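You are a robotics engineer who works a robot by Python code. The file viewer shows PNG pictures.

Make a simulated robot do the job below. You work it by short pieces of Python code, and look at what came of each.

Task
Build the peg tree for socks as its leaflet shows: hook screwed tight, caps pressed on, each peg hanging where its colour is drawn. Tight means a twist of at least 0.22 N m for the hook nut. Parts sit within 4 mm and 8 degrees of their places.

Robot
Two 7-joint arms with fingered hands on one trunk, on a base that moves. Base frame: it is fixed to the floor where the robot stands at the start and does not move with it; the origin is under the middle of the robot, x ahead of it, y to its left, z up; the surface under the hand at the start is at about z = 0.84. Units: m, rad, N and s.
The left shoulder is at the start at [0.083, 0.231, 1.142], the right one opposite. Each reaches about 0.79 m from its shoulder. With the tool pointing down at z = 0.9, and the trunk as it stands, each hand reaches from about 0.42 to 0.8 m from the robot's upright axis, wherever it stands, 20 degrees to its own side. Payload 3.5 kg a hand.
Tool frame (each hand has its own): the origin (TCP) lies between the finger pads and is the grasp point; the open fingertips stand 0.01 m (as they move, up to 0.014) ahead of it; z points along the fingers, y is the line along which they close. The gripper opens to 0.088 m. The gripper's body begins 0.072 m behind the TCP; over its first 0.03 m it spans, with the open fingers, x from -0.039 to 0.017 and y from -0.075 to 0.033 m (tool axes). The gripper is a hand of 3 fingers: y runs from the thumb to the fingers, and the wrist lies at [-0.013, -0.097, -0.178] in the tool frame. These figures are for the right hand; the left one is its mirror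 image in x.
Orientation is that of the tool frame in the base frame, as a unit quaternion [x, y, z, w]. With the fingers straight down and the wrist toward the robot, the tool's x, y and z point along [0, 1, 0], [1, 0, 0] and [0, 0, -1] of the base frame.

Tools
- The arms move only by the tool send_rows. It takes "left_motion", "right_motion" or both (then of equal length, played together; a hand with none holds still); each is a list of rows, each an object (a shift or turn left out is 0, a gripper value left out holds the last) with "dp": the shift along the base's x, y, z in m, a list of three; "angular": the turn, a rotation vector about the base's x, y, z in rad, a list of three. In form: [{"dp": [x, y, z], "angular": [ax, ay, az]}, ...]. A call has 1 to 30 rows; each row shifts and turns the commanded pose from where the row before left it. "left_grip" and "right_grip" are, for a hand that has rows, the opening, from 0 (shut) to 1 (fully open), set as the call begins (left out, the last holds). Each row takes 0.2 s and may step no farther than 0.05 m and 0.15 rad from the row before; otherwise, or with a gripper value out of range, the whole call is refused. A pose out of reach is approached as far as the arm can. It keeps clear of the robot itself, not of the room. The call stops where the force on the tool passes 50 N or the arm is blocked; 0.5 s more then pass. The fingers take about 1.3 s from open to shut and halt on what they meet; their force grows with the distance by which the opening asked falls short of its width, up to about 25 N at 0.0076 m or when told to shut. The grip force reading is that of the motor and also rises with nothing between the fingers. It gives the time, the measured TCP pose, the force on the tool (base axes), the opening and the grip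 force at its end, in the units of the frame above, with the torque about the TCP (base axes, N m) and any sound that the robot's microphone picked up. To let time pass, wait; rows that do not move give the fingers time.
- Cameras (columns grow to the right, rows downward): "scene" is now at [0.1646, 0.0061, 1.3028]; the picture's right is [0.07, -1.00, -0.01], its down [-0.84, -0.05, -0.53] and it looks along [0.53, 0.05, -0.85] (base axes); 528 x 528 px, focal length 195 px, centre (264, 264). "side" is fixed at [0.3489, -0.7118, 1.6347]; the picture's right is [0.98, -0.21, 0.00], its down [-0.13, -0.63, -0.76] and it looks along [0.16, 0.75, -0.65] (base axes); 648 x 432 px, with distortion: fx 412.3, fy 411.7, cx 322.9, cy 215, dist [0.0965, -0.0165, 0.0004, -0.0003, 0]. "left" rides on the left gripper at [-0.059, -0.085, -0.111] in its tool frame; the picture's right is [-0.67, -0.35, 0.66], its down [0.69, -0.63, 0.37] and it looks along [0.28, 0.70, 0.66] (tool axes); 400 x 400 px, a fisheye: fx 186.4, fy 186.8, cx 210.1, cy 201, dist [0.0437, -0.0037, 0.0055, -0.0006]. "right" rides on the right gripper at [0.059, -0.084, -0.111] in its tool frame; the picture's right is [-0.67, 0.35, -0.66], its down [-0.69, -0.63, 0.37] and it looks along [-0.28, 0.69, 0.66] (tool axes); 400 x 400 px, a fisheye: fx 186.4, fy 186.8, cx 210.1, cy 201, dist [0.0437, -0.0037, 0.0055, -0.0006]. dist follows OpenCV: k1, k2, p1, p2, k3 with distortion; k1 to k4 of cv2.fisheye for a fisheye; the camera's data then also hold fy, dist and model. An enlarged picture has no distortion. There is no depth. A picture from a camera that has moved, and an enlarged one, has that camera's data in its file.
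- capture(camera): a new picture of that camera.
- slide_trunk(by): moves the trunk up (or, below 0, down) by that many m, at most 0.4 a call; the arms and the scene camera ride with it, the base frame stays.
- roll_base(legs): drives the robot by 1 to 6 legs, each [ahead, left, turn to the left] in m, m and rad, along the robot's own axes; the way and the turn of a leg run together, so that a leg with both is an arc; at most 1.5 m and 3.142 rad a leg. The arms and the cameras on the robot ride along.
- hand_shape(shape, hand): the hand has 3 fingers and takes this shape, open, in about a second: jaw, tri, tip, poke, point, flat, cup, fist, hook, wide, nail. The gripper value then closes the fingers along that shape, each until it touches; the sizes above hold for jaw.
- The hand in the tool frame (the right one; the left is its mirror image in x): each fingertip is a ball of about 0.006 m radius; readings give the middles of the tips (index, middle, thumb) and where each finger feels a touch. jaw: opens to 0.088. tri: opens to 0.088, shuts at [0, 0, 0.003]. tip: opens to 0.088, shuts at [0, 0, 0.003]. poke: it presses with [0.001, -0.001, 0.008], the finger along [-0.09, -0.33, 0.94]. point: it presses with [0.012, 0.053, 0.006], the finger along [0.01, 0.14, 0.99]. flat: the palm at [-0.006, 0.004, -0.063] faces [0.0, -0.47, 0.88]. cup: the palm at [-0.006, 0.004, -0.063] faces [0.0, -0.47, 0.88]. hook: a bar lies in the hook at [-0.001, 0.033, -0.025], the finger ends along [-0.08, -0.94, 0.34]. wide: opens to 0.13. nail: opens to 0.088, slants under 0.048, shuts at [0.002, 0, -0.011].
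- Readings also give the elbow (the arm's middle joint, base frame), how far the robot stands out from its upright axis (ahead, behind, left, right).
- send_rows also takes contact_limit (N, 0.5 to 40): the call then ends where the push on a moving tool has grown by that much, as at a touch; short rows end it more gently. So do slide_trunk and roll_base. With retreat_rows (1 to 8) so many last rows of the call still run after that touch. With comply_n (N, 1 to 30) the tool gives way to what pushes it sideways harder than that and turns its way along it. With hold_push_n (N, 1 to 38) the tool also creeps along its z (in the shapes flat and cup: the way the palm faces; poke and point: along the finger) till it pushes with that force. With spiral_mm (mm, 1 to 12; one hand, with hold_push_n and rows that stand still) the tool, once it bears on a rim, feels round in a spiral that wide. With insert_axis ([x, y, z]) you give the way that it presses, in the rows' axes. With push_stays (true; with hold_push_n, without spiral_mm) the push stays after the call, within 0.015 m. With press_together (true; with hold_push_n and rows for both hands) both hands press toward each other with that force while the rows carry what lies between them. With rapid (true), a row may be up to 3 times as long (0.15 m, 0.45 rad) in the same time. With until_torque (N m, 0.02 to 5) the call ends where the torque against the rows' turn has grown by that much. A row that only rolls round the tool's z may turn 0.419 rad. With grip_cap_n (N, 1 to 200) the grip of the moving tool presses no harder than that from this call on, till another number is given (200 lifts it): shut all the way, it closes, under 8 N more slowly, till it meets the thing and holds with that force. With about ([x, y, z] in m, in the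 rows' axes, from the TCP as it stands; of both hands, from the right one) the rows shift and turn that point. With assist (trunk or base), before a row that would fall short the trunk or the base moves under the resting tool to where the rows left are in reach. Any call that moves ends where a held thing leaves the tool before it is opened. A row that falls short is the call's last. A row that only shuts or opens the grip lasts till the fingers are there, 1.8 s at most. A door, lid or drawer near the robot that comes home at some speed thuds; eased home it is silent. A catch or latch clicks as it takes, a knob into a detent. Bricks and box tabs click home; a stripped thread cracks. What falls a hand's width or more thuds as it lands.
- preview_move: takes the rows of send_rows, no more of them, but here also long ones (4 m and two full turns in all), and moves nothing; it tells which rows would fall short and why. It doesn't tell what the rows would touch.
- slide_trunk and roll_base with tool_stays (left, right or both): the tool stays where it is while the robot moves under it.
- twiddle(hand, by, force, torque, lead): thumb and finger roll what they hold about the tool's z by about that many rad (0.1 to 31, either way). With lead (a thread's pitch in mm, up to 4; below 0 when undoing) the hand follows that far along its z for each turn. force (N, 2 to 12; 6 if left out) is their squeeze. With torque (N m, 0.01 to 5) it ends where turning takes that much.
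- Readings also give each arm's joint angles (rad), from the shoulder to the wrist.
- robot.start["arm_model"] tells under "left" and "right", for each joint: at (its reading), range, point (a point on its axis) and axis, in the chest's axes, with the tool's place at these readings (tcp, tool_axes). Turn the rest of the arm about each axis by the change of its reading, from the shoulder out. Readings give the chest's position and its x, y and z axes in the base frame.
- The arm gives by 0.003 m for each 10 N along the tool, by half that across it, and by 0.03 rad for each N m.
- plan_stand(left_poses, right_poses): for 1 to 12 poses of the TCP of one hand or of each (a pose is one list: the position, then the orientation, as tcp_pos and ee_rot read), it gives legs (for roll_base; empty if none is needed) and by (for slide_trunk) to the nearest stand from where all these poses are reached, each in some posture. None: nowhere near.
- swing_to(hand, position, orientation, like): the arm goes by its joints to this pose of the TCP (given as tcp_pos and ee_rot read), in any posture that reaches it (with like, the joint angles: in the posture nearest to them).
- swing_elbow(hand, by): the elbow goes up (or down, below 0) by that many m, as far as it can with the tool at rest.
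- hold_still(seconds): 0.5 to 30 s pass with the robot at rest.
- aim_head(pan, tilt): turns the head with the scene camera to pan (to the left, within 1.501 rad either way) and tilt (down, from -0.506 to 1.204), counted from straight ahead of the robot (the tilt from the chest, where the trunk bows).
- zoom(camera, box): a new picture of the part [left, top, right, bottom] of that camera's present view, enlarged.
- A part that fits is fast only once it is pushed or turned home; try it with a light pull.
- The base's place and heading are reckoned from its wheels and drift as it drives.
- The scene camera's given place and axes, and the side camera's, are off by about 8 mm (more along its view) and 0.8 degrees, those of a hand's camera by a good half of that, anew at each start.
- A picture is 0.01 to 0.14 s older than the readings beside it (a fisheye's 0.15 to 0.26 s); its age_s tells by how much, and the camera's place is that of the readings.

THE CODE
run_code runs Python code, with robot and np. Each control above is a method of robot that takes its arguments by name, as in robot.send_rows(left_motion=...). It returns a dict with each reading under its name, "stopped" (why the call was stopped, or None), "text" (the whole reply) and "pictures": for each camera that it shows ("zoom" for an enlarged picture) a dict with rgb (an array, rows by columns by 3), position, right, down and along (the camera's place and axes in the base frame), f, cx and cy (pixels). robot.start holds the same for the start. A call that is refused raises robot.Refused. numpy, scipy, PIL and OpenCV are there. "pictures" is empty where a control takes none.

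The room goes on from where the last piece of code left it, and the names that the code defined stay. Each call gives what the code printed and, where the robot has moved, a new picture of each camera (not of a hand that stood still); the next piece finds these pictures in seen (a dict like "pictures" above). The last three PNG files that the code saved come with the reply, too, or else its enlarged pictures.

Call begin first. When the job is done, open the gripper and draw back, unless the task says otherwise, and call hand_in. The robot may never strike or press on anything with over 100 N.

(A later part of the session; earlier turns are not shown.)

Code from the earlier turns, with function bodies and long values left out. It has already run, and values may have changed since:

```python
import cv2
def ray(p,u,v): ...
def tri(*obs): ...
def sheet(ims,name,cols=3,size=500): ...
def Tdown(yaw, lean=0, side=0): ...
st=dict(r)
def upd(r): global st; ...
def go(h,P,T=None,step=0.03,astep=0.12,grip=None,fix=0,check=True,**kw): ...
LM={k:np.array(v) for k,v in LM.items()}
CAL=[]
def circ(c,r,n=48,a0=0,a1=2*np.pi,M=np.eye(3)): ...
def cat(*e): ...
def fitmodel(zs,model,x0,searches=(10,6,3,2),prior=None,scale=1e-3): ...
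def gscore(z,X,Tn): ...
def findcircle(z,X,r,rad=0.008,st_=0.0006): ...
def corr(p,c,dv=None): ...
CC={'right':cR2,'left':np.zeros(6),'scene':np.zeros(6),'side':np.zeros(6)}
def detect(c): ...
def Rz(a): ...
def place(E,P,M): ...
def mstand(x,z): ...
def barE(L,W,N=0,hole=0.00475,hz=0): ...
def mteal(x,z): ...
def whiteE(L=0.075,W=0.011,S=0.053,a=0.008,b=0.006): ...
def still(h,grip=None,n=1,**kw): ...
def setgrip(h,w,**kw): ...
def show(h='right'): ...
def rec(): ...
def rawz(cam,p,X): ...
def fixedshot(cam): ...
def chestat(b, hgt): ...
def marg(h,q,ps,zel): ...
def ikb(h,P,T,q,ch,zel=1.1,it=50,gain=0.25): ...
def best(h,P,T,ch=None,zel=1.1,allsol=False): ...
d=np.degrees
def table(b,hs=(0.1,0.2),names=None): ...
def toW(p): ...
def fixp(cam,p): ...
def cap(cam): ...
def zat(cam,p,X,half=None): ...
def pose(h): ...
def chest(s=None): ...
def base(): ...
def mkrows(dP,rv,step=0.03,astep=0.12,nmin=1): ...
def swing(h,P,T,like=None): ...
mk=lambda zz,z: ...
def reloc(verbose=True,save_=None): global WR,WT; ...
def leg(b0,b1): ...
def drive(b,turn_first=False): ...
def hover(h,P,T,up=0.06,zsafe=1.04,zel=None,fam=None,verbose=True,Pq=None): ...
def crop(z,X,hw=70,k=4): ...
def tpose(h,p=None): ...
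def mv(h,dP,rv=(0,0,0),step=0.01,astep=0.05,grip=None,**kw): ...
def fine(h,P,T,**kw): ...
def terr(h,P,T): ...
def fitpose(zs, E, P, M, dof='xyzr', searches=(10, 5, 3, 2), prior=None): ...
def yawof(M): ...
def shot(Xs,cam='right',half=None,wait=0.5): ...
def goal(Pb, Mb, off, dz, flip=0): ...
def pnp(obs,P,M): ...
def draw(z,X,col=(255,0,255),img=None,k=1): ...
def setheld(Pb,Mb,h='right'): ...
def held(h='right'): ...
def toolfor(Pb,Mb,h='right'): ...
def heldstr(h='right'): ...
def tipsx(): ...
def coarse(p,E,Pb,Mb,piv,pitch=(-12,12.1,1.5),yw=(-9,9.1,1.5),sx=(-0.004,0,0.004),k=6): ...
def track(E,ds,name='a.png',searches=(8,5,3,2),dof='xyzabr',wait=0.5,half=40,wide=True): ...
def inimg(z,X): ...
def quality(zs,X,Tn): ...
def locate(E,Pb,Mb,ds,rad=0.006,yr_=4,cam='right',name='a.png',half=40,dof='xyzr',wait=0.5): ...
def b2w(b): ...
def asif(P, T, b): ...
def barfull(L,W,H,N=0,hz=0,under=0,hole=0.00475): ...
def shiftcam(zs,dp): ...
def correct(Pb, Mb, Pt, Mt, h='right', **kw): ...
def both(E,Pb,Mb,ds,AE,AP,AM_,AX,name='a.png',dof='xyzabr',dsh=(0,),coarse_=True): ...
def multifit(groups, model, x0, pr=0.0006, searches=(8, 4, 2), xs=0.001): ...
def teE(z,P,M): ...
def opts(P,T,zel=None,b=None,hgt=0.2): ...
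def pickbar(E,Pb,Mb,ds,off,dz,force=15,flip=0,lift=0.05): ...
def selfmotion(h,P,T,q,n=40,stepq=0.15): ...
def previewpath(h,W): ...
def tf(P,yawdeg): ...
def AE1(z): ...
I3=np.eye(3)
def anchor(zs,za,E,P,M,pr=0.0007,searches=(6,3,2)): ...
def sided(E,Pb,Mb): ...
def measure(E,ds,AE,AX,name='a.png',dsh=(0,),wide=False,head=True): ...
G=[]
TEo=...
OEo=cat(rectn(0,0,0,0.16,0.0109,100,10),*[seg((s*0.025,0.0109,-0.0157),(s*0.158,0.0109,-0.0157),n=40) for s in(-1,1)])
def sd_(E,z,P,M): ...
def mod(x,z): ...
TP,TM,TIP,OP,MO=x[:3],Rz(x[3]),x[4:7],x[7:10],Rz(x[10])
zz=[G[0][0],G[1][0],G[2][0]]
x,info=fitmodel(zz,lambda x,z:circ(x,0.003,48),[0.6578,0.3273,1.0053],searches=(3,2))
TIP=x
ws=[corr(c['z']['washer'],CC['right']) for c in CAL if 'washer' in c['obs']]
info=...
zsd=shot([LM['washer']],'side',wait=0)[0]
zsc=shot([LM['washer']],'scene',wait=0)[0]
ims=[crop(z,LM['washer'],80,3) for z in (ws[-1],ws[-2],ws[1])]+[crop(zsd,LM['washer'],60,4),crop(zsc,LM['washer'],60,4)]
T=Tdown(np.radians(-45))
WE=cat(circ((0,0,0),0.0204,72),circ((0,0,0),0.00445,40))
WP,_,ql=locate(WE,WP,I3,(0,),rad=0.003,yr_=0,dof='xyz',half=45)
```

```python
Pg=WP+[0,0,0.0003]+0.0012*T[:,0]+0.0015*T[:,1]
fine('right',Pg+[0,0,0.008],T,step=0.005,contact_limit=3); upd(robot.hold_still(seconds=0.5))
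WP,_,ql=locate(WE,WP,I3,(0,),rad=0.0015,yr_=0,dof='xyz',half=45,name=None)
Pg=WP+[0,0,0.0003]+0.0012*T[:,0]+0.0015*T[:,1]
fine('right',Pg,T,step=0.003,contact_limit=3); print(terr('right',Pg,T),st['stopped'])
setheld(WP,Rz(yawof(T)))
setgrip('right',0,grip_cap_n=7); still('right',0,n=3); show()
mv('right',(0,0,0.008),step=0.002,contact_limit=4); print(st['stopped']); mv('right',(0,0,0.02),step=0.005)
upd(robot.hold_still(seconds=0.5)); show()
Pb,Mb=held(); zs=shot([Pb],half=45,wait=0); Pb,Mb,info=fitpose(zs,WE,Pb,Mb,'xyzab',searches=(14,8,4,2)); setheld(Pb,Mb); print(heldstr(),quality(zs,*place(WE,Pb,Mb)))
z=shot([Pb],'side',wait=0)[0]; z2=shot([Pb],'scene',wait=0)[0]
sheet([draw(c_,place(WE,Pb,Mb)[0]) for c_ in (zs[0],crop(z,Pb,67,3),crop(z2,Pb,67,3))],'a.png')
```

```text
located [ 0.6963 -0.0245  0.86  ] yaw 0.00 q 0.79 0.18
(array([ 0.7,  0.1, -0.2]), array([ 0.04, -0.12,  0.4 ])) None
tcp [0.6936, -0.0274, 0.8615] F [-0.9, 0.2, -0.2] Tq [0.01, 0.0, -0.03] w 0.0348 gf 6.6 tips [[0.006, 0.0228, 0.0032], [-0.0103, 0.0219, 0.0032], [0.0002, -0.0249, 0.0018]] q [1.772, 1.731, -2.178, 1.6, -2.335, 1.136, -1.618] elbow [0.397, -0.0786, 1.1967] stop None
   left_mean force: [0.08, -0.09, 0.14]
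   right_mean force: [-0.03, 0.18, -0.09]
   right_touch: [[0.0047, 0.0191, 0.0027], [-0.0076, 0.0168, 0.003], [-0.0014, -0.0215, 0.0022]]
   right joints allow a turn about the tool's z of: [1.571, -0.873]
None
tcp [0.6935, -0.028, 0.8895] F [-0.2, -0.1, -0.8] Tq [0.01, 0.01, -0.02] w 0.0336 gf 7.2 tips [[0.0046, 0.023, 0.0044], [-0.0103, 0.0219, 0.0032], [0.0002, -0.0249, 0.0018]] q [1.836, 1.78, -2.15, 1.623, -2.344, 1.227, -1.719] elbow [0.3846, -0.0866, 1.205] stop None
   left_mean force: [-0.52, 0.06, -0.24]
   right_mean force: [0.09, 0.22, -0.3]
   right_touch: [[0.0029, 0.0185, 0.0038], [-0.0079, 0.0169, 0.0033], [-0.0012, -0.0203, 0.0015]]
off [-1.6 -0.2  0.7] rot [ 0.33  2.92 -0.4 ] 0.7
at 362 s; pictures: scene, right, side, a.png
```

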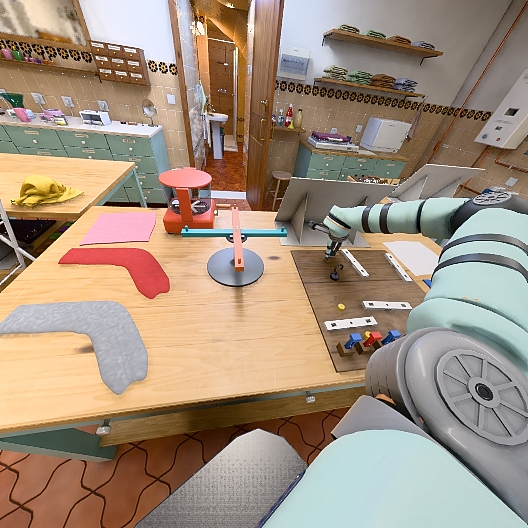

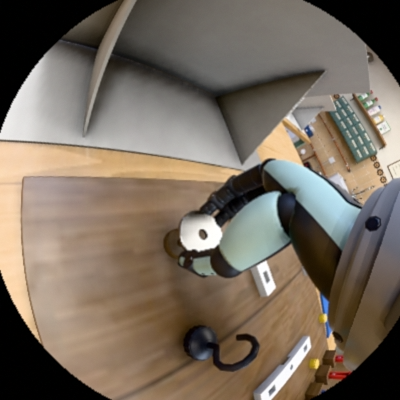

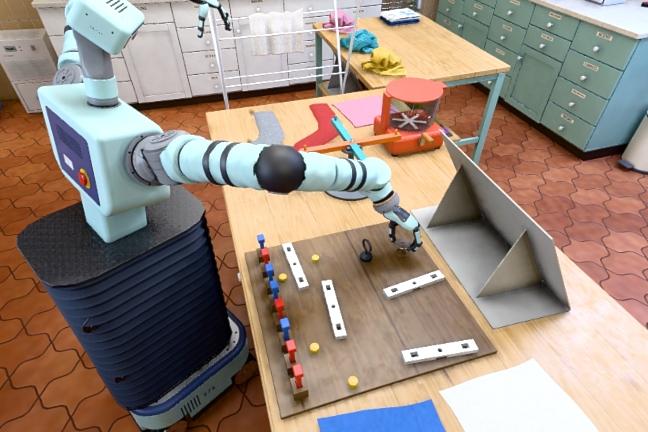

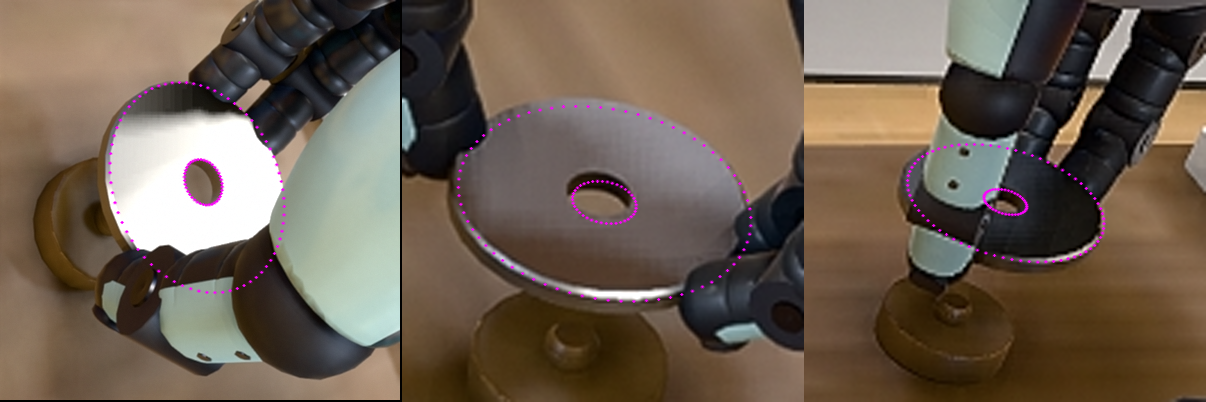

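```python
def anchor2(zs,za,AE,far,searches=(7,4,2)):
    A=np.array([za[0]['right'],za[0]['down'],za[0]['along']]).T
    if far:
        v=ray(za[0],za[0]['rgb'].shape[1]/2,za[0]['rgb'].shape[0]/2)[1]; u=np.cross(v,[0,0,1]); u/=np.linalg.norm(u); B=np.array([u,np.cross(v,u)]).T; pr=[0.0008]*2
    else: B=np.eye(3); pr=[0.00025]*3
    Es={id(z):AE(z) for z in za}
    def m(x,z): return Es[id(z)][0]+B@x,Es[id(z)][1]
    # small grid first, so that a shift of 2 mm is found
    g=np.arange(-0.002,0.0021,0.0005); G_=[np.r_[a,b,[0]*(B.shape[1]-2)] for a in g for b in g]
    s=[sum((gscore(z,*m(x,z))*inimg(z,m(x,z)[0])).sum() for z in za) for x in G_]
    x0=G_[int(np.argmax(s))]
    x,info=fitmodel(za,m,x0,searches[1:],prior=np.array(pr)*3)
    shiftcam({id(z):z for z in list(zs)+list(za)}.values(),-B@x); return -B@x,quality(za,*AE(za[0]))
def measure3(E,ds,AE,AX,cams=('scene','side'),dof='xyzabr',name='a.png',wide=False,sided_=True,searches=(10,6,3,2),half=36,hw=70,prior=None):
    upd(robot.hold_still(seconds=0.5)); Pb,Mb=held(); p=cap('right'); Es=(sided(E,Pb,Mb) if sided_ else (E if callable(E) else (lambda z:E)))
    if wide: Pb,Mb,_=coarse(p,Es,Pb,Mb,tpose('right')[0],pitch=(-6,6.1,1.5),yw=(-4.5,4.6,1.5))
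    zh=[zat('right',p,Pb+d_*Mb[:,0],half) for d_ in ds]; zha=[zat('right',p,X,36) for X in AX]
    d1,q1=anchor2(zh,zha,AE,False); s=f'anchor {np.round(d1*1e3,1)} {q1}'; zc=[]
    for cam in cams:
        z=zat(cam,cap(cam),(Pb+AX[0])/2); d2,q2=anchor2([z],[z],AE,True); s+=f' {cam} {np.round(d2*1e3,1)} {q2}'; zc.append(z)
    Pb,Mb,info=fitpose(zh,Es,Pb+d1,Mb,dof,searches=searches,prior=prior); P1=Pb
    if zc: Pb,Mb,info=fitpose(zh+zc,Es,Pb,Mb,dof,searches=(4,3,2),prior=prior)
    setheld(Pb-d1,Mb); X=lambda z:place(Es(z),Pb,Mb)
    print(s,'\n  held',heldstr(),'q',quality(zh,*X(zh[0])),[quality([z],*X(z)) for z in zc],'dh',np.round((Pb-P1)*1e3,1),'| at',Pb,'tilt',np.round(np.degrees(Mb[:2,2]),2),'yaw',round(d(yawof(Mb)),2))
    if name:
        dr=lambda z:draw(z,AE(z)[0],(0,255,0),draw(z,X(z)[0]))
        sheet([dr(z) for z in zh[:1]+zha[:1]]+[cv2.resize(dr(crop(z,(AX[0]+Pb)/2,hw,3)),(400,400)) for z in zc],name,cols=4)
    return Pb,Mb
def AE2(z): return cat(sd_(TEo,z,TP,TM),sd_(OEo,z,OP,MO),circ(TIP,0.003,48))
mv('right',(0,0,0.1),step=0.012); go('right',(0.67,0.05,1.06),T,step=0.015); go('right',(0.66,0.3,1.07),T,step=0.015); print(st['right_joint angles'],st['right_elbow'])
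MW=Rz(yawof(held()[1])); go('right',*toolfor(TIP+[0,0,0.035],MW),step=0.01)
AX2=[TIP-[0,0,0.01],TP+0.05*TM[:,0],TP+0.05*MO[:,0]]
Pb,Mb=measure3(WE,(0,),AE2,AX2,dof='xyzab',sided_=False,half=45); print((Pb-TIP)*1e3)
```

```text
[2.122, 1.126, -1.848, 1.443, -2.381, 2.094, -1.878] [0.4465, 0.0978, 1.2748]
anchor [0.  1.6 0.3] 0.69 scene [-0.5  0.6 -0.8] 0.89 side [ 0.1 -0.3 -0.4] 0.96 
  held off [-0.4 -2.5 -2.5] rot [ 3.11  0.87 -0.48] q 0.62 [np.float64(0.24), np.float64(0.29)] dh [ 0.2 -0.6 -0.7] | at [0.6572 0.331  1.0446] tilt [ 0.55 -3.09] yaw 44.48
[-0.5506  3.6428 39.4786]
at 372 s; pictures: scene, right, side, a.png
```

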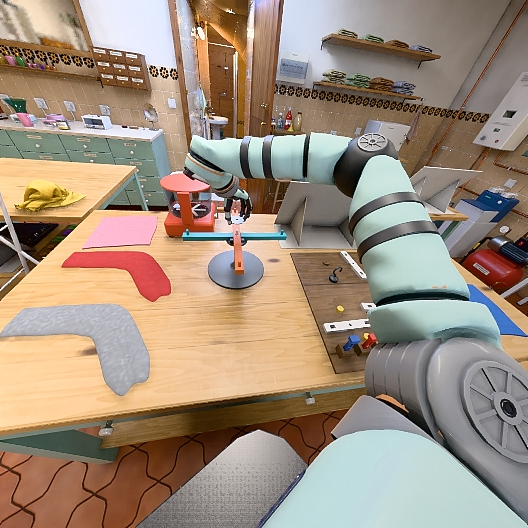

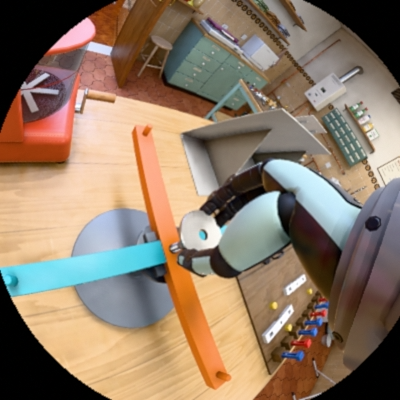

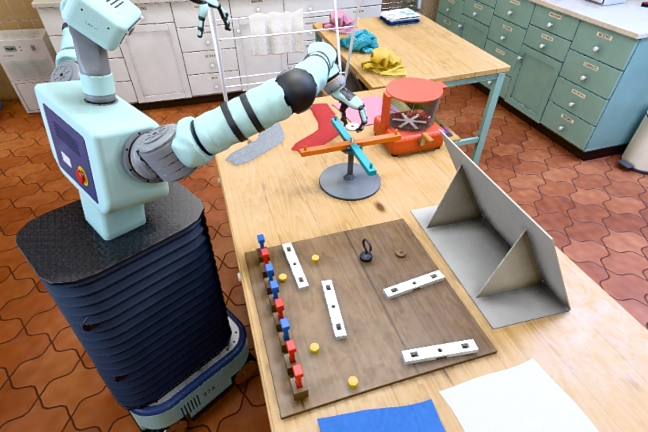

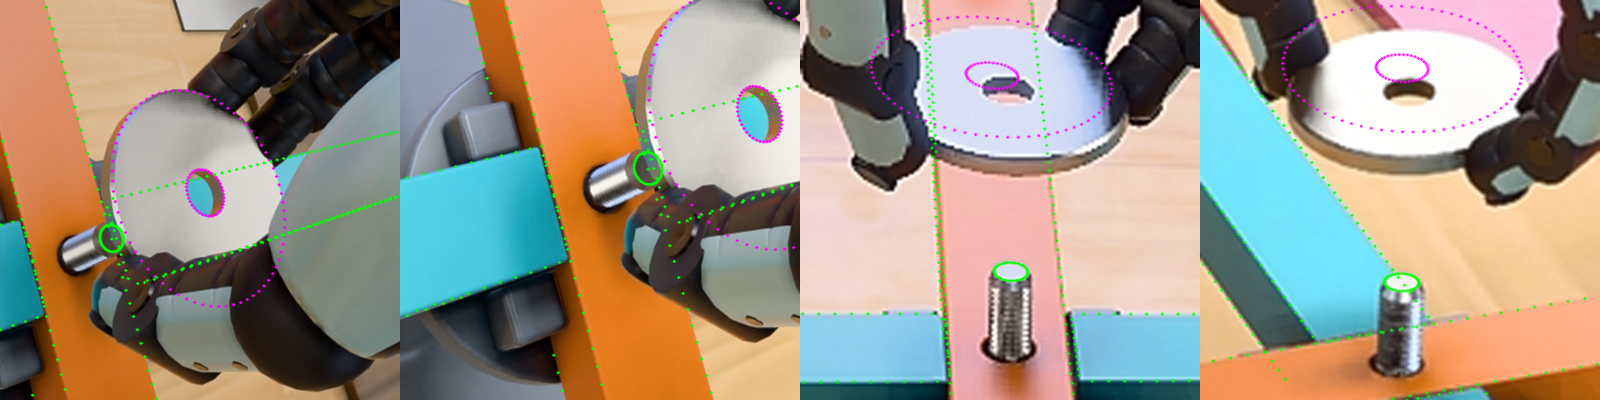

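```python
def measure3(E,ds,AE,AX,cams=('scene','side'),dof='xyzabr',name='a.png',wide=False,sided_=True,searches=(10,6,3,2),half=36,hw=70,prior=None,scan=0.006):
    upd(robot.hold_still(seconds=0.5)); Pb,Mb=held(); p=cap('right'); Es=(sided(E,Pb,Mb) if sided_ else (E if callable(E) else (lambda z:E)))
    if wide: Pb,Mb,_=coarse(p,Es,Pb,Mb,tpose('right')[0],pitch=(-6,6.1,1.5),yw=(-4.5,4.6,1.5))
    zh=[zat('right',p,Pb+d_*Mb[:,0],half) for d_ in ds]; zha=[zat('right',p,X,36) for X in AX]
    d1,q1=anchor2(zh,zha,AE,False); s=f'anchor {np.round(d1*1e3,1)} {q1}'; zc=[]
    for cam in cams:
        z=zat(cam,cap(cam),(Pb+AX[0])/2); d2,q2=anchor2([z],[z],AE,True); s+=f' {cam} {np.round(d2*1e3,1)} {q2}'; zc.append(z)
    Pb,Mb,info=fitpose(zh,Es,Pb+d1,Mb,dof,searches=searches,prior=prior); P1=Pb
    if zc:
        v=Pb-zh[0]['position']; v/=np.linalg.norm(v); ts=np.arange(-scan,scan+1e-6,0.0003)
        sc_=[sum(gscore(z,*place(Es(z),Pb+t*v,Mb)).mean() for z in zc) for t in ts]; Pb=Pb+ts[int(np.argmax(sc_))]*v
        Pb,Mb,info=fitpose(zh+zc+zc,Es,Pb,Mb,dof,searches=(4,3,2),prior=prior)
    setheld(Pb-d1,Mb); X=lambda z:place(Es(z),Pb,Mb)
    print(s,'\n  held',heldstr(),'q',quality(zh,*X(zh[0])),[float(quality([z],*X(z))) for z in zc],'dh',np.round((Pb-P1)*1e3,1),'| at',Pb,'tilt',np.round(np.degrees(Mb[:2,2]),2),'yaw',round(d(yawof(Mb)),2))
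    if name:
        dr=lambda z:draw(z,AE(z)[0],(0,255,0),draw(z,X(z)[0]))
        sheet([dr(z) for z in zh[:1]+zha[:1]]+[cv2.resize(dr(crop(z,(AX[0]+Pb)/2,hw,3)),(400,400)) for z in zc],name,cols=4)
    return Pb,Mb
WE=cat(circ((0,0,0),0.0208,72),circ((0,0,0),0.0045,40))
Pb,Mb=measure3(WE,(0,),AE2,AX2,dof='xyzab',sided_=False,half=45); print((Pb-TIP)*1e3)
```

```text
anchor [0.  1.4 0.3] 0.73 scene [-0.5  0.5 -0.8] 0.9 side [ 0.1 -0.3 -0.4] 0.96 
  held off [-2.2 -0.3  0.8] rot [ 0.4  -0.21 -0.35] q 0.52 [0.85, 0.75] dh [ 0.3 -1.6 -1.9] | at [0.6577 0.3279 1.0413] tilt [-2.13 -1.92] yaw 44.6
[-0.042   0.5898 36.1941]
at 373 s; pictures: scene, side, a.png
```

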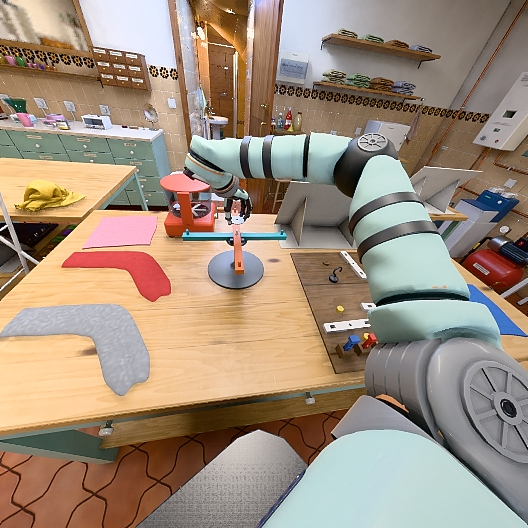

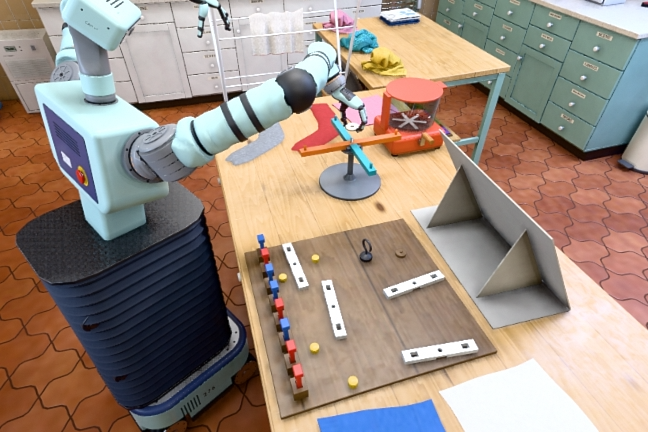

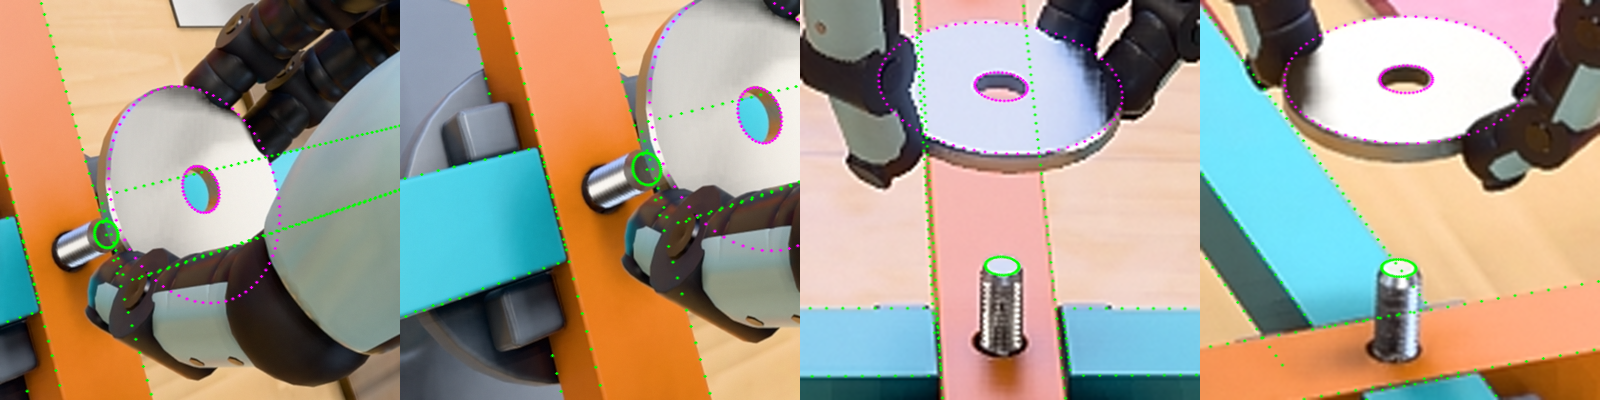

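```python
correct(Pb,Mb,TIP+[0,0,0.009],MW,step=0.005)
Pb,Mb=measure3(WE,(0,),AE2,AX2,dof='xyzab',sided_=False,half=45,name='b.png'); print((Pb-TIP)*1e3)
assert np.linalg.norm((Pb-TIP)[:2])<0.002
correct(Pb,Mb,TIP+[0,0,0.007],MW,step=0.002)
r=mv('right',(0,0,-0.02),step=0.0015,contact_limit=2); show()
Pb,Mb=measure3(WE,(0,),AE2,AX2,dof='xyzab',sided_=False,half=45); print((Pb-TIP)*1e3)
```

```text
anchor [0.3 1.1 0.1] 0.54 scene [-0.5  0.7 -0.7] 0.81 side [ 0.1 -0.3 -0.4] 0.83 
  held off [-2.3 -0.9  0.1] rot [ 0.4   0.08 -0.35] q 0.6 [0.88, 0.78] dh [ 0.2 -0.8 -1. ] | at [0.6567 0.3268 1.0136] tilt [0.01 0.47] yaw 44.63
[-1.0302 -0.5036  8.478 ]
tcp [0.6565, 0.3242, 0.9989] F [-0.8, -1.6, -1.2] Tq [0.03, 0.01, -0.02] w 0.0334 gf 7.2 tips [[0.0042, 0.022, 0.002], [-0.0095, 0.0222, 0.0026], [0.0001, -0.0248, 0.0031]] q [1.977, 1.025, -1.819, 1.436, -2.393, 2.005, -1.707] elbow [0.4602, 0.1235, 1.2392] stop stopped in row 11 (right hand): the force on the tool changed by as much as was asked; the commanded pose now lies on the row's line, as far along as the tool got
   right_touch: [[0.0028, 0.0189, 0.004], [-0.008, 0.0182, 0.0035], [-0.0012, -0.02, 0.0023]]
   right joints allow a turn about the tool's z of: [1.047, -1.571]
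anchor [-1.1  1.1  0.4] 0.51 scene [-0.5  0.7 -0.8] 0.79 side [ 0.1 -0.3 -0.4] 0.85 
  held off [-2.3 -0.8  0. ] rot [ 0.6  -0.51 -0.35] q 0.59 [0.85, 0.82] dh [ 0.1 -0.2 -0.1] | at [0.6578 0.3283 0.9987] tilt [-0.31 -0.66] yaw 44.65
[ 0.0184  0.9298 -6.4143]
at 379 s; pictures: scene, right, side, b.png, a.png
```

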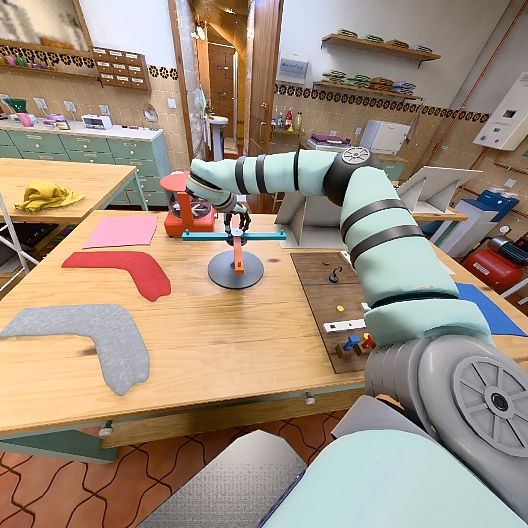

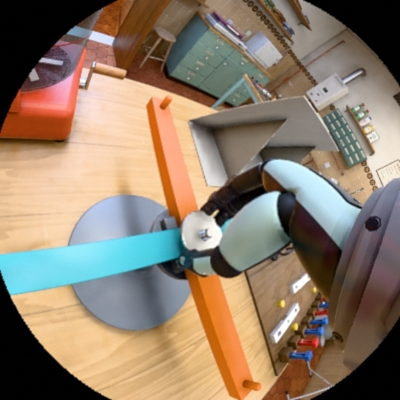

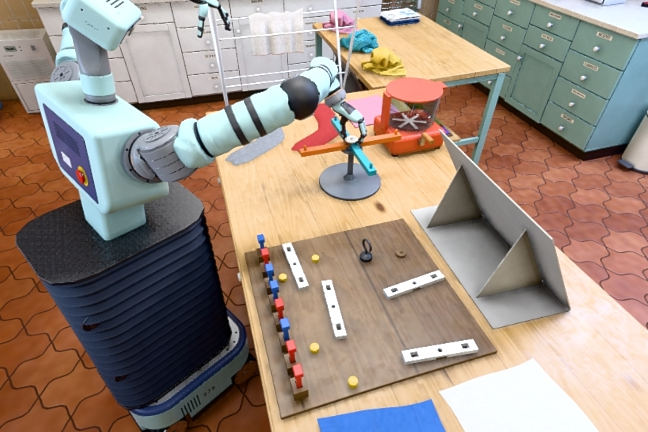

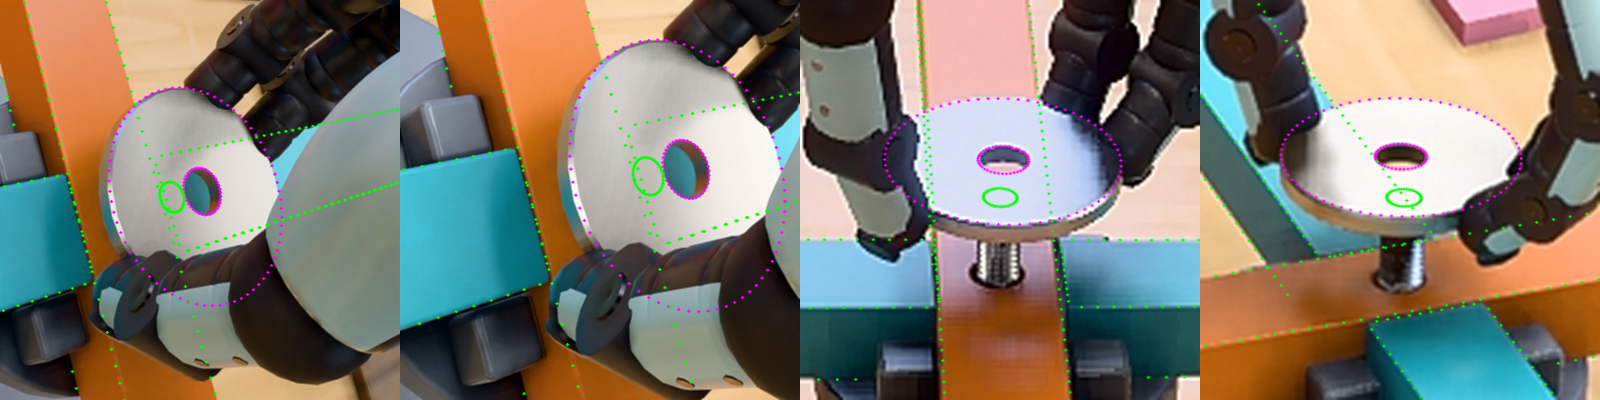

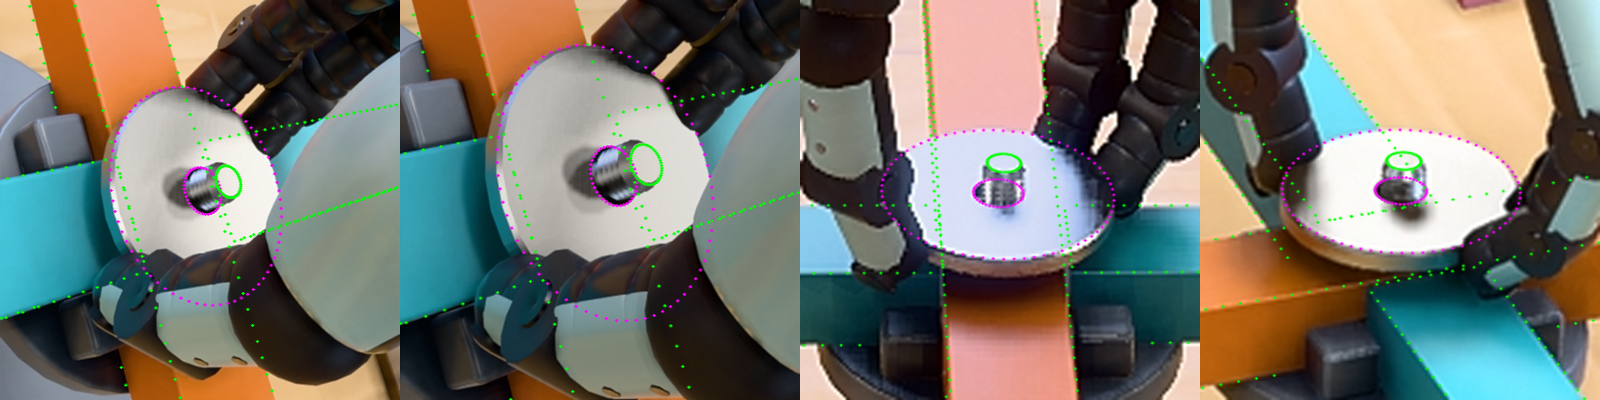

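```python
mv('right',(0,-0.0009,0),step=0.001)
r=mv('right',(0,0,-0.006),step=0.001,contact_limit=2); show()
setgrip('right',0.054); mv('right',(0,0,0.05),step=0.008)
zz=[shot([TIP],half=36)[0],shot([TIP],'scene',wait=0)[0],shot([TIP],'side',wait=0)[0]]
for z,f_ in zip(zz,(0,1,1)): print(anchor2([z],[z],AE2,f_))
Pw,Mw,info=fitpose(zz,WE,np.array([*TIP[:2],TP[2]+0.004]),I3,'xyzab',searches=(5,3,2)); print((Pw-TP)*1e3,np.degrees(Mw[:2,2]),info)
sheet([draw(c_,place(WE,Pw,Mw)[0]) for c_ in (zz[0],crop(zz[1],Pw,67,3),crop(zz[2],Pw,67,3))],'a.png')
```

```text
tcp [0.6564, 0.3235, 0.9973] F [0.2, -0.8, -0.1] Tq [-0.02, 0.01, 0.0] w 0.034 gf 6.4 tips [[0.0042, 0.022, 0.002], [-0.0089, 0.0211, 0.0025], [0.0001, -0.0248, 0.0031]] q [1.977, 1.03, -1.819, 1.44, -2.395, 2.004, -1.707] elbow [0.4601, 0.1234, 1.2407] stop stopped in row 3 (right hand): the force on the tool changed by as much as was asked; the commanded pose now lies on the row's line, as far along as the tool got
   right_touch: [[0.0035, 0.0172, 0.0033], [-0.0081, 0.018, 0.0042], [-0.0003, -0.0212, 0.0019]]
   right joints allow a turn about the tool's z of: [1.047, -1.571]
(array([-0.0001,  0.0015, -0.0009]), np.float64(0.64))
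(array([-0.0005,  0.0008, -0.0007]), np.float64(0.9))
(array([ 0.0001, -0.0003, -0.0004]), np.float64(0.91))
[-0.545   0.3987  3.9191] [0.2892 0.0191] {'inl': 0.77, 'n': 258, 'med': 0.48}
at 384 s; pictures: scene, right, side, a.png
```

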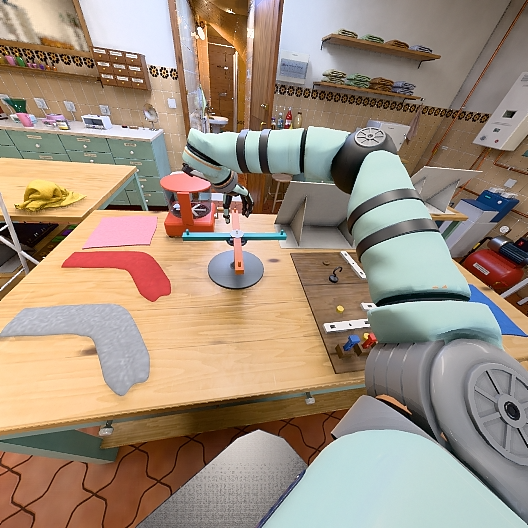

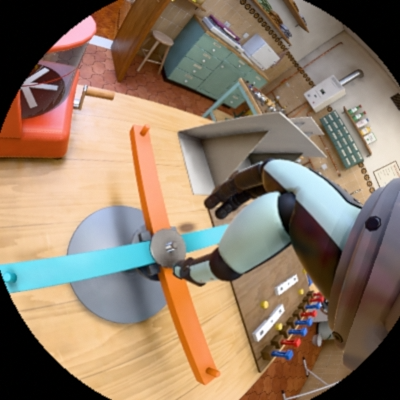

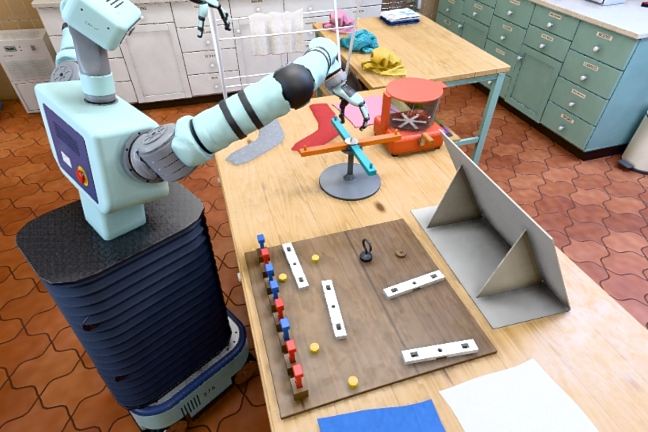

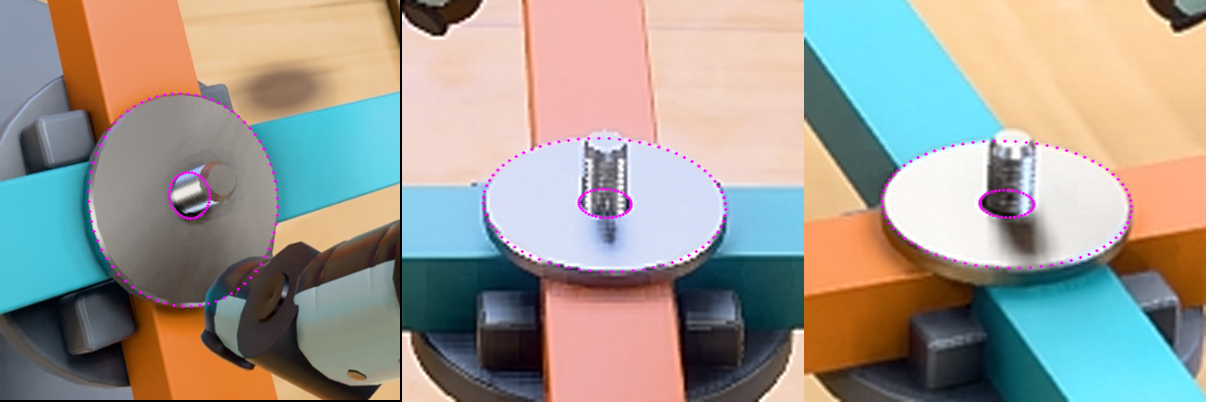

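```python
T=Tdown(np.radians(-35))
go('right',(0.66,0.3,1.09),T,step=0.015); go('right',(0.63,0.05,1.07),T,step=0.02); go('right',(0.6,-0.012,0.99),T,step=0.012); show()
opts(np.array([0.595,-0.012,0.862]),T)
HK=np.array([0.595,-0.012,0.8624])
G=[shot([HK+[0,0,0.025]],half=40),shot([HK+[0,0,0.03]],'scene',wait=0),shot([HK+[0,0,0.03]],'side',wait=0)]
def tube(C,r,cam):
    t=np.gradient(C,axis=0); t/=np.linalg.norm(t,axis=1,keepdims=True); v=C-cam; v/=np.linalg.norm(v,axis=1,keepdims=True)
    n=np.cross(t,v); n/=np.linalg.norm(n,axis=1,keepdims=True)+1e-9
    return np.vstack([C+r*n,C-r*n]),np.vstack([t,t])
def hookE(z,P,M,s):
    cam=M.T@(z['position']-P); a=np.radians(np.linspace(205,-35,40))
    arc=np.stack([s[0]+s[2]*np.cos(a),0*a,s[1]+s[2]*np.sin(a)],1); sh=np.stack([np.zeros(6),np.zeros(6),np.linspace(0.008,0.014,6)],1)
    return cat(tube(arc,s[3],cam),tube(sh,s[3],cam),circ((0,0,0),s[4],60))
def mod(x,z): return place(hookE(z,x[:3],Rz(x[3]),x[4:]),x[:3],Rz(x[3]))
x0=np.r_[HK,np.radians(-72),0,0.042,0.0175,0.0026,0.0155]
g=[np.r_[a,b,0,t,[0]*5] for a in np.arange(-0.004,0.0041,0.001) for b in np.arange(-0.004,0.0041,0.001) for t in np.radians([-12,-6,0,6,12])]
s=[sum(gscore(gg[0],*mod(x0+dx,gg[0])).mean() for gg in G) for dx in g]; x0=x0+g[int(np.argmax(s))]
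x=multifit(G,mod,x0,searches=(5,3,2)); print(x*1e3,d(x[3])); HS=x[4:]; HK=x[:3]; HM=Rz(x[3])
sheet([draw(c_,mod(x,c_)[0]) for c_ in (G[0][0],crop(G[1][0],HK+[0,0,0.03],90,3),crop(G[2][0],HK+[0,0,0.03],90,3))],'a.png')
```

```text
tcp [0.5962, -0.0144, 0.9905] F [-0.8, -0.8, 0.4] Tq [0.02, 0.05, -0.03] w 0.0536 gf 0.0 tips [[0.0055, 0.0332, 0.0034], [-0.0089, 0.0331, 0.0028], [0.0, -0.0335, 0.0013]] q [2.196, 2.203, -2.096, 2.08, -2.615, 1.702, -2.164] elbow [0.2883, -0.1563, 1.1885] stop None
   right joints allow a turn about the tool's z of: [5.236, -0.698]
   0.48 [ 0.13  1.99 -0.59  2.03  1.22 -1.14  2.32] [ 0.35 -0.12  1.23]
   0.45 [ 1.15  1.97 -1.59  2.07  1.18 -1.19  2.3 ] [ 0.34 -0.12  1.22]
   0.26 [ 1.02  1.97 -1.46  2.06 -2.61  1.19 -1.49] [ 0.34 -0.12  1.22]
offsets [[0.1, 1.2, 0.0], [2.5, -0.0, 0.0], [-0.2, -0.0, -0.0]] [np.float64(0.42), np.float64(0.81), np.float64(0.35)]
[  598.8171   -15.9166   861.1899 -1188.4777    -0.1959    43.3518    16.6773     2.4998    16.1171] -68.09475774737952
at 392 s; pictures: scene, right, side, a.png
```

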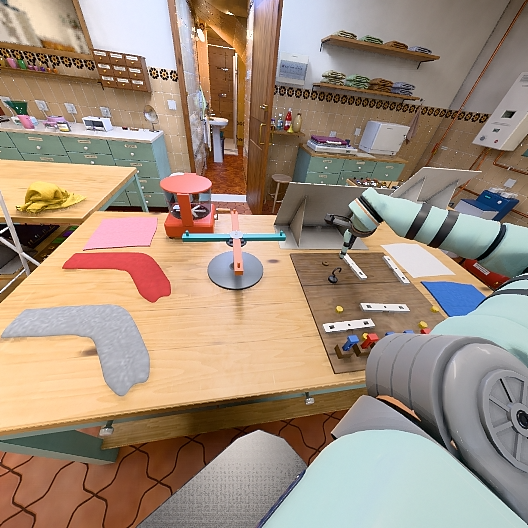

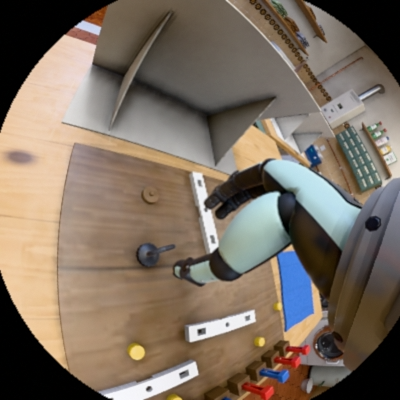

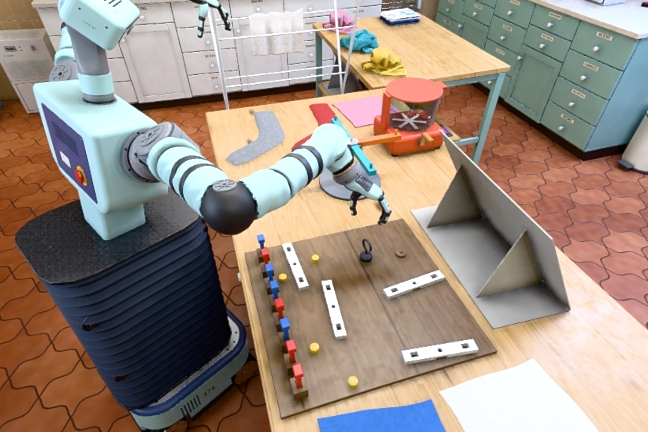

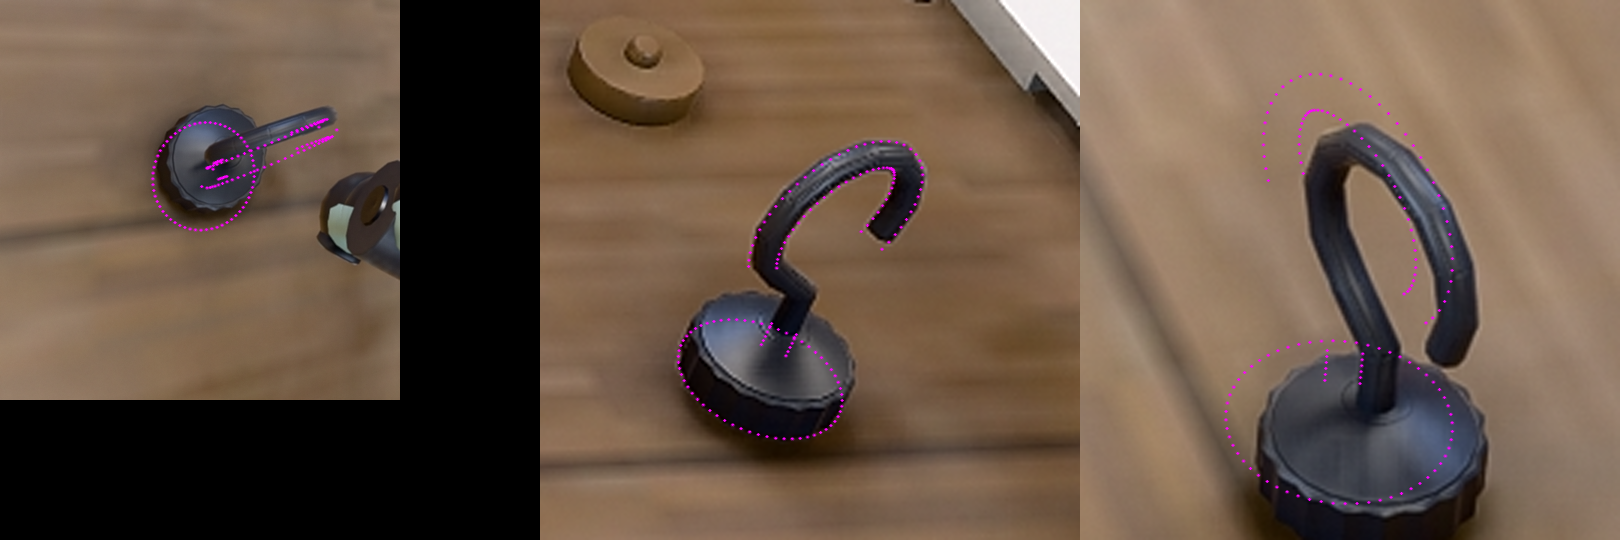

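```python
c1,c2=crop(G[1][0],HK+[0,0,0.03],90,3),crop(G[2][0],HK+[0,0,0.03],90,3)
HK,e=tri((G[0][0],216,157),(c1,237,348),(c2,293,437)); print(HK,e)
G=[shot([HK+[0,0,0.025]],half=36),shot([HK+[0,0,0.03]],'scene',wait=0),shot([HK+[0,0,0.03]],'side',wait=0)]
x0=np.r_[HK,np.radians(-68),0,0.041,0.0167,0.0025,0.0153]
g=[np.r_[a,b,c,t,[0]*5] for a in(-0.001,0,0.001) for b in(-0.001,0,0.001) for c in(-0.001,0,0.001) for t in np.radians([-8,-4,0,4,8])]
s=[sum(gscore(gg[0],*mod(x0+dx,gg[0])).mean() for gg in G) for dx in g]; x0=x0+g[int(np.argmax(s))]
x=multifit(G,mod,x0,searches=(4,3,2)); print(x*1e3,d(x[3])); HS=x[4:]; HK=x[:3]; HM=Rz(x[3])
sheet([draw(c_,mod(x,c_)[0]) for c_ in (crop(G[0][0],HK+[0,0,0.03],135,2),crop(G[1][0],HK+[0,0,0.03],90,3),crop(G[2][0],HK+[0,0,0.03],90,3))],'a.png')
```

```text
[ 0.6037 -0.0199  0.8625] [0.0013, 0.0017, 0.0016]
offsets [[-1.1, -0.0, 0.1], [-0.0, 0.9, -0.2], [0.1, -0.0, 0.0]] [np.float64(0.71), np.float64(0.76), np.float64(0.63)]
[  603.028    -19.9898   862.1352 -1251.3562    -0.1168    39.9077    16.2411     2.7204    15.6685] -71.69742962975133
at 392 s; pictures: scene, side, a.png
```

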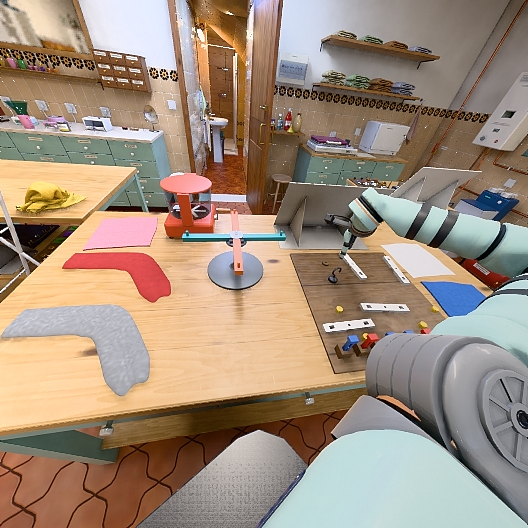

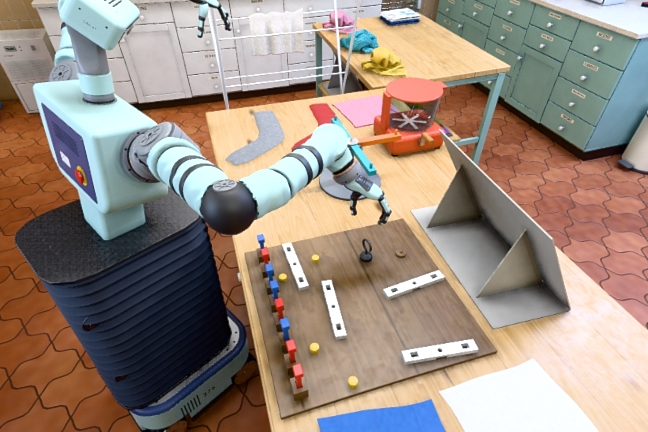

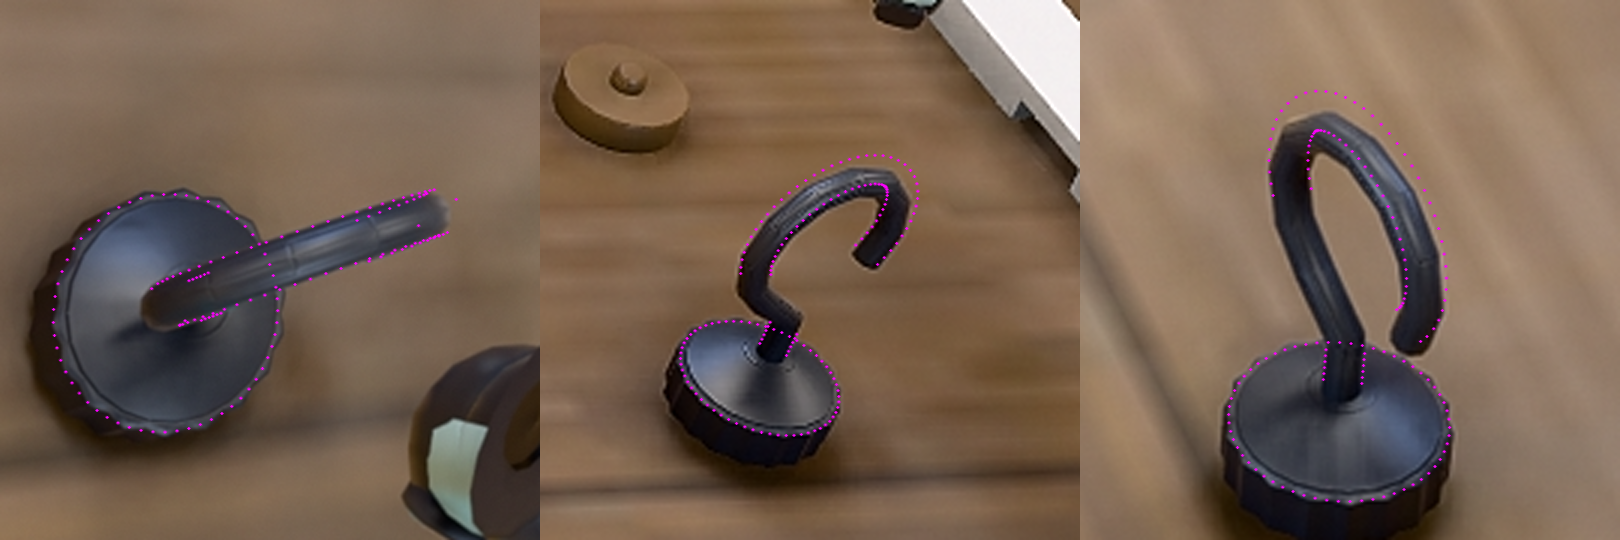

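```python
x0=x.copy(); x0[5]=0.038; x0[6]=0.0156; x0[7]=0.0025
x=multifit(G,mod,x0,searches=(3,2)); print(x*1e3,d(x[3])); HS=x[4:]; HK=x[:3]; HM=Rz(x[3])
sheet([draw(c_,mod(x,c_)[0]) for c_ in (crop(G[0][0],HK+[0,0,0.03],135,2),crop(G[1][0],HK+[0,0,0.03],90,3),crop(G[2][0],HK+[0,0,0.03],90,3))],'a.png')
for y in(-10,-20,-30):
    T=Tdown(np.radians(y)); print(y,previewpath('right',[(HK+[0,0,0.12],T),(HK,T)])[:150]); opts(HK,T)
```

```text
offsets [[0.0, 0.3, 0.0], [-0.1, -0.1, -0.0], [0.3, 0.0, 0.0]] [np.float64(0.7), np.float64(0.97), np.float64(0.98)]
[  603.2417   -19.9433   862.0727 -1251.6994     0.144     36.7242    15.5826     2.7942    15.8765] -71.71709222313899
-10 every row is in reach
   0.37 [ 1.25  2.05 -1.77  2.01  0.96 -0.72  1.78] [ 0.32 -0.13  1.23]
   0.31 [ 1.22  2.05 -1.75  2.01 -2.55  0.72 -1.73] [ 0.32 -0.13  1.23]
   0.31 [ 0.67  2.06 -1.24  2.01  0.94 -0.66  1.86] [ 0.33 -0.12  1.24]
   0.22 [ 0.12  2.11 -0.76  1.99  0.88 -0.57  1.98] [ 0.34 -0.11  1.26]
-20 every row is in reach
   0.48 [ 1.15  2.02 -1.65  2.03  1.03 -0.89  1.99] [ 0.33 -0.13  1.22]
   0.48 [ 0.47  2.04 -1.    2.02  1.04 -0.83  2.05] [ 0.34 -0.12  1.24]
   0.28 [ 1.07  2.02 -1.57  2.03 -2.58  0.89 -1.61] [ 0.33 -0.13  1.23]
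-30 every row is in reach
   0.51 [ 0.24  2.01 -0.73  2.01  1.16 -1.01  2.2 ] [ 0.34 -0.12  1.23]
   0.48 [ 1.14  1.98 -1.6   2.03  1.13 -1.07  2.17] [ 0.34 -0.13  1.22]
   0.28 [ 1.    1.98 -1.47  2.03 -2.58  1.06 -1.54] [ 0.34 -0.13  1.22]
at 392 s; pictures: scene, side, a.png
```

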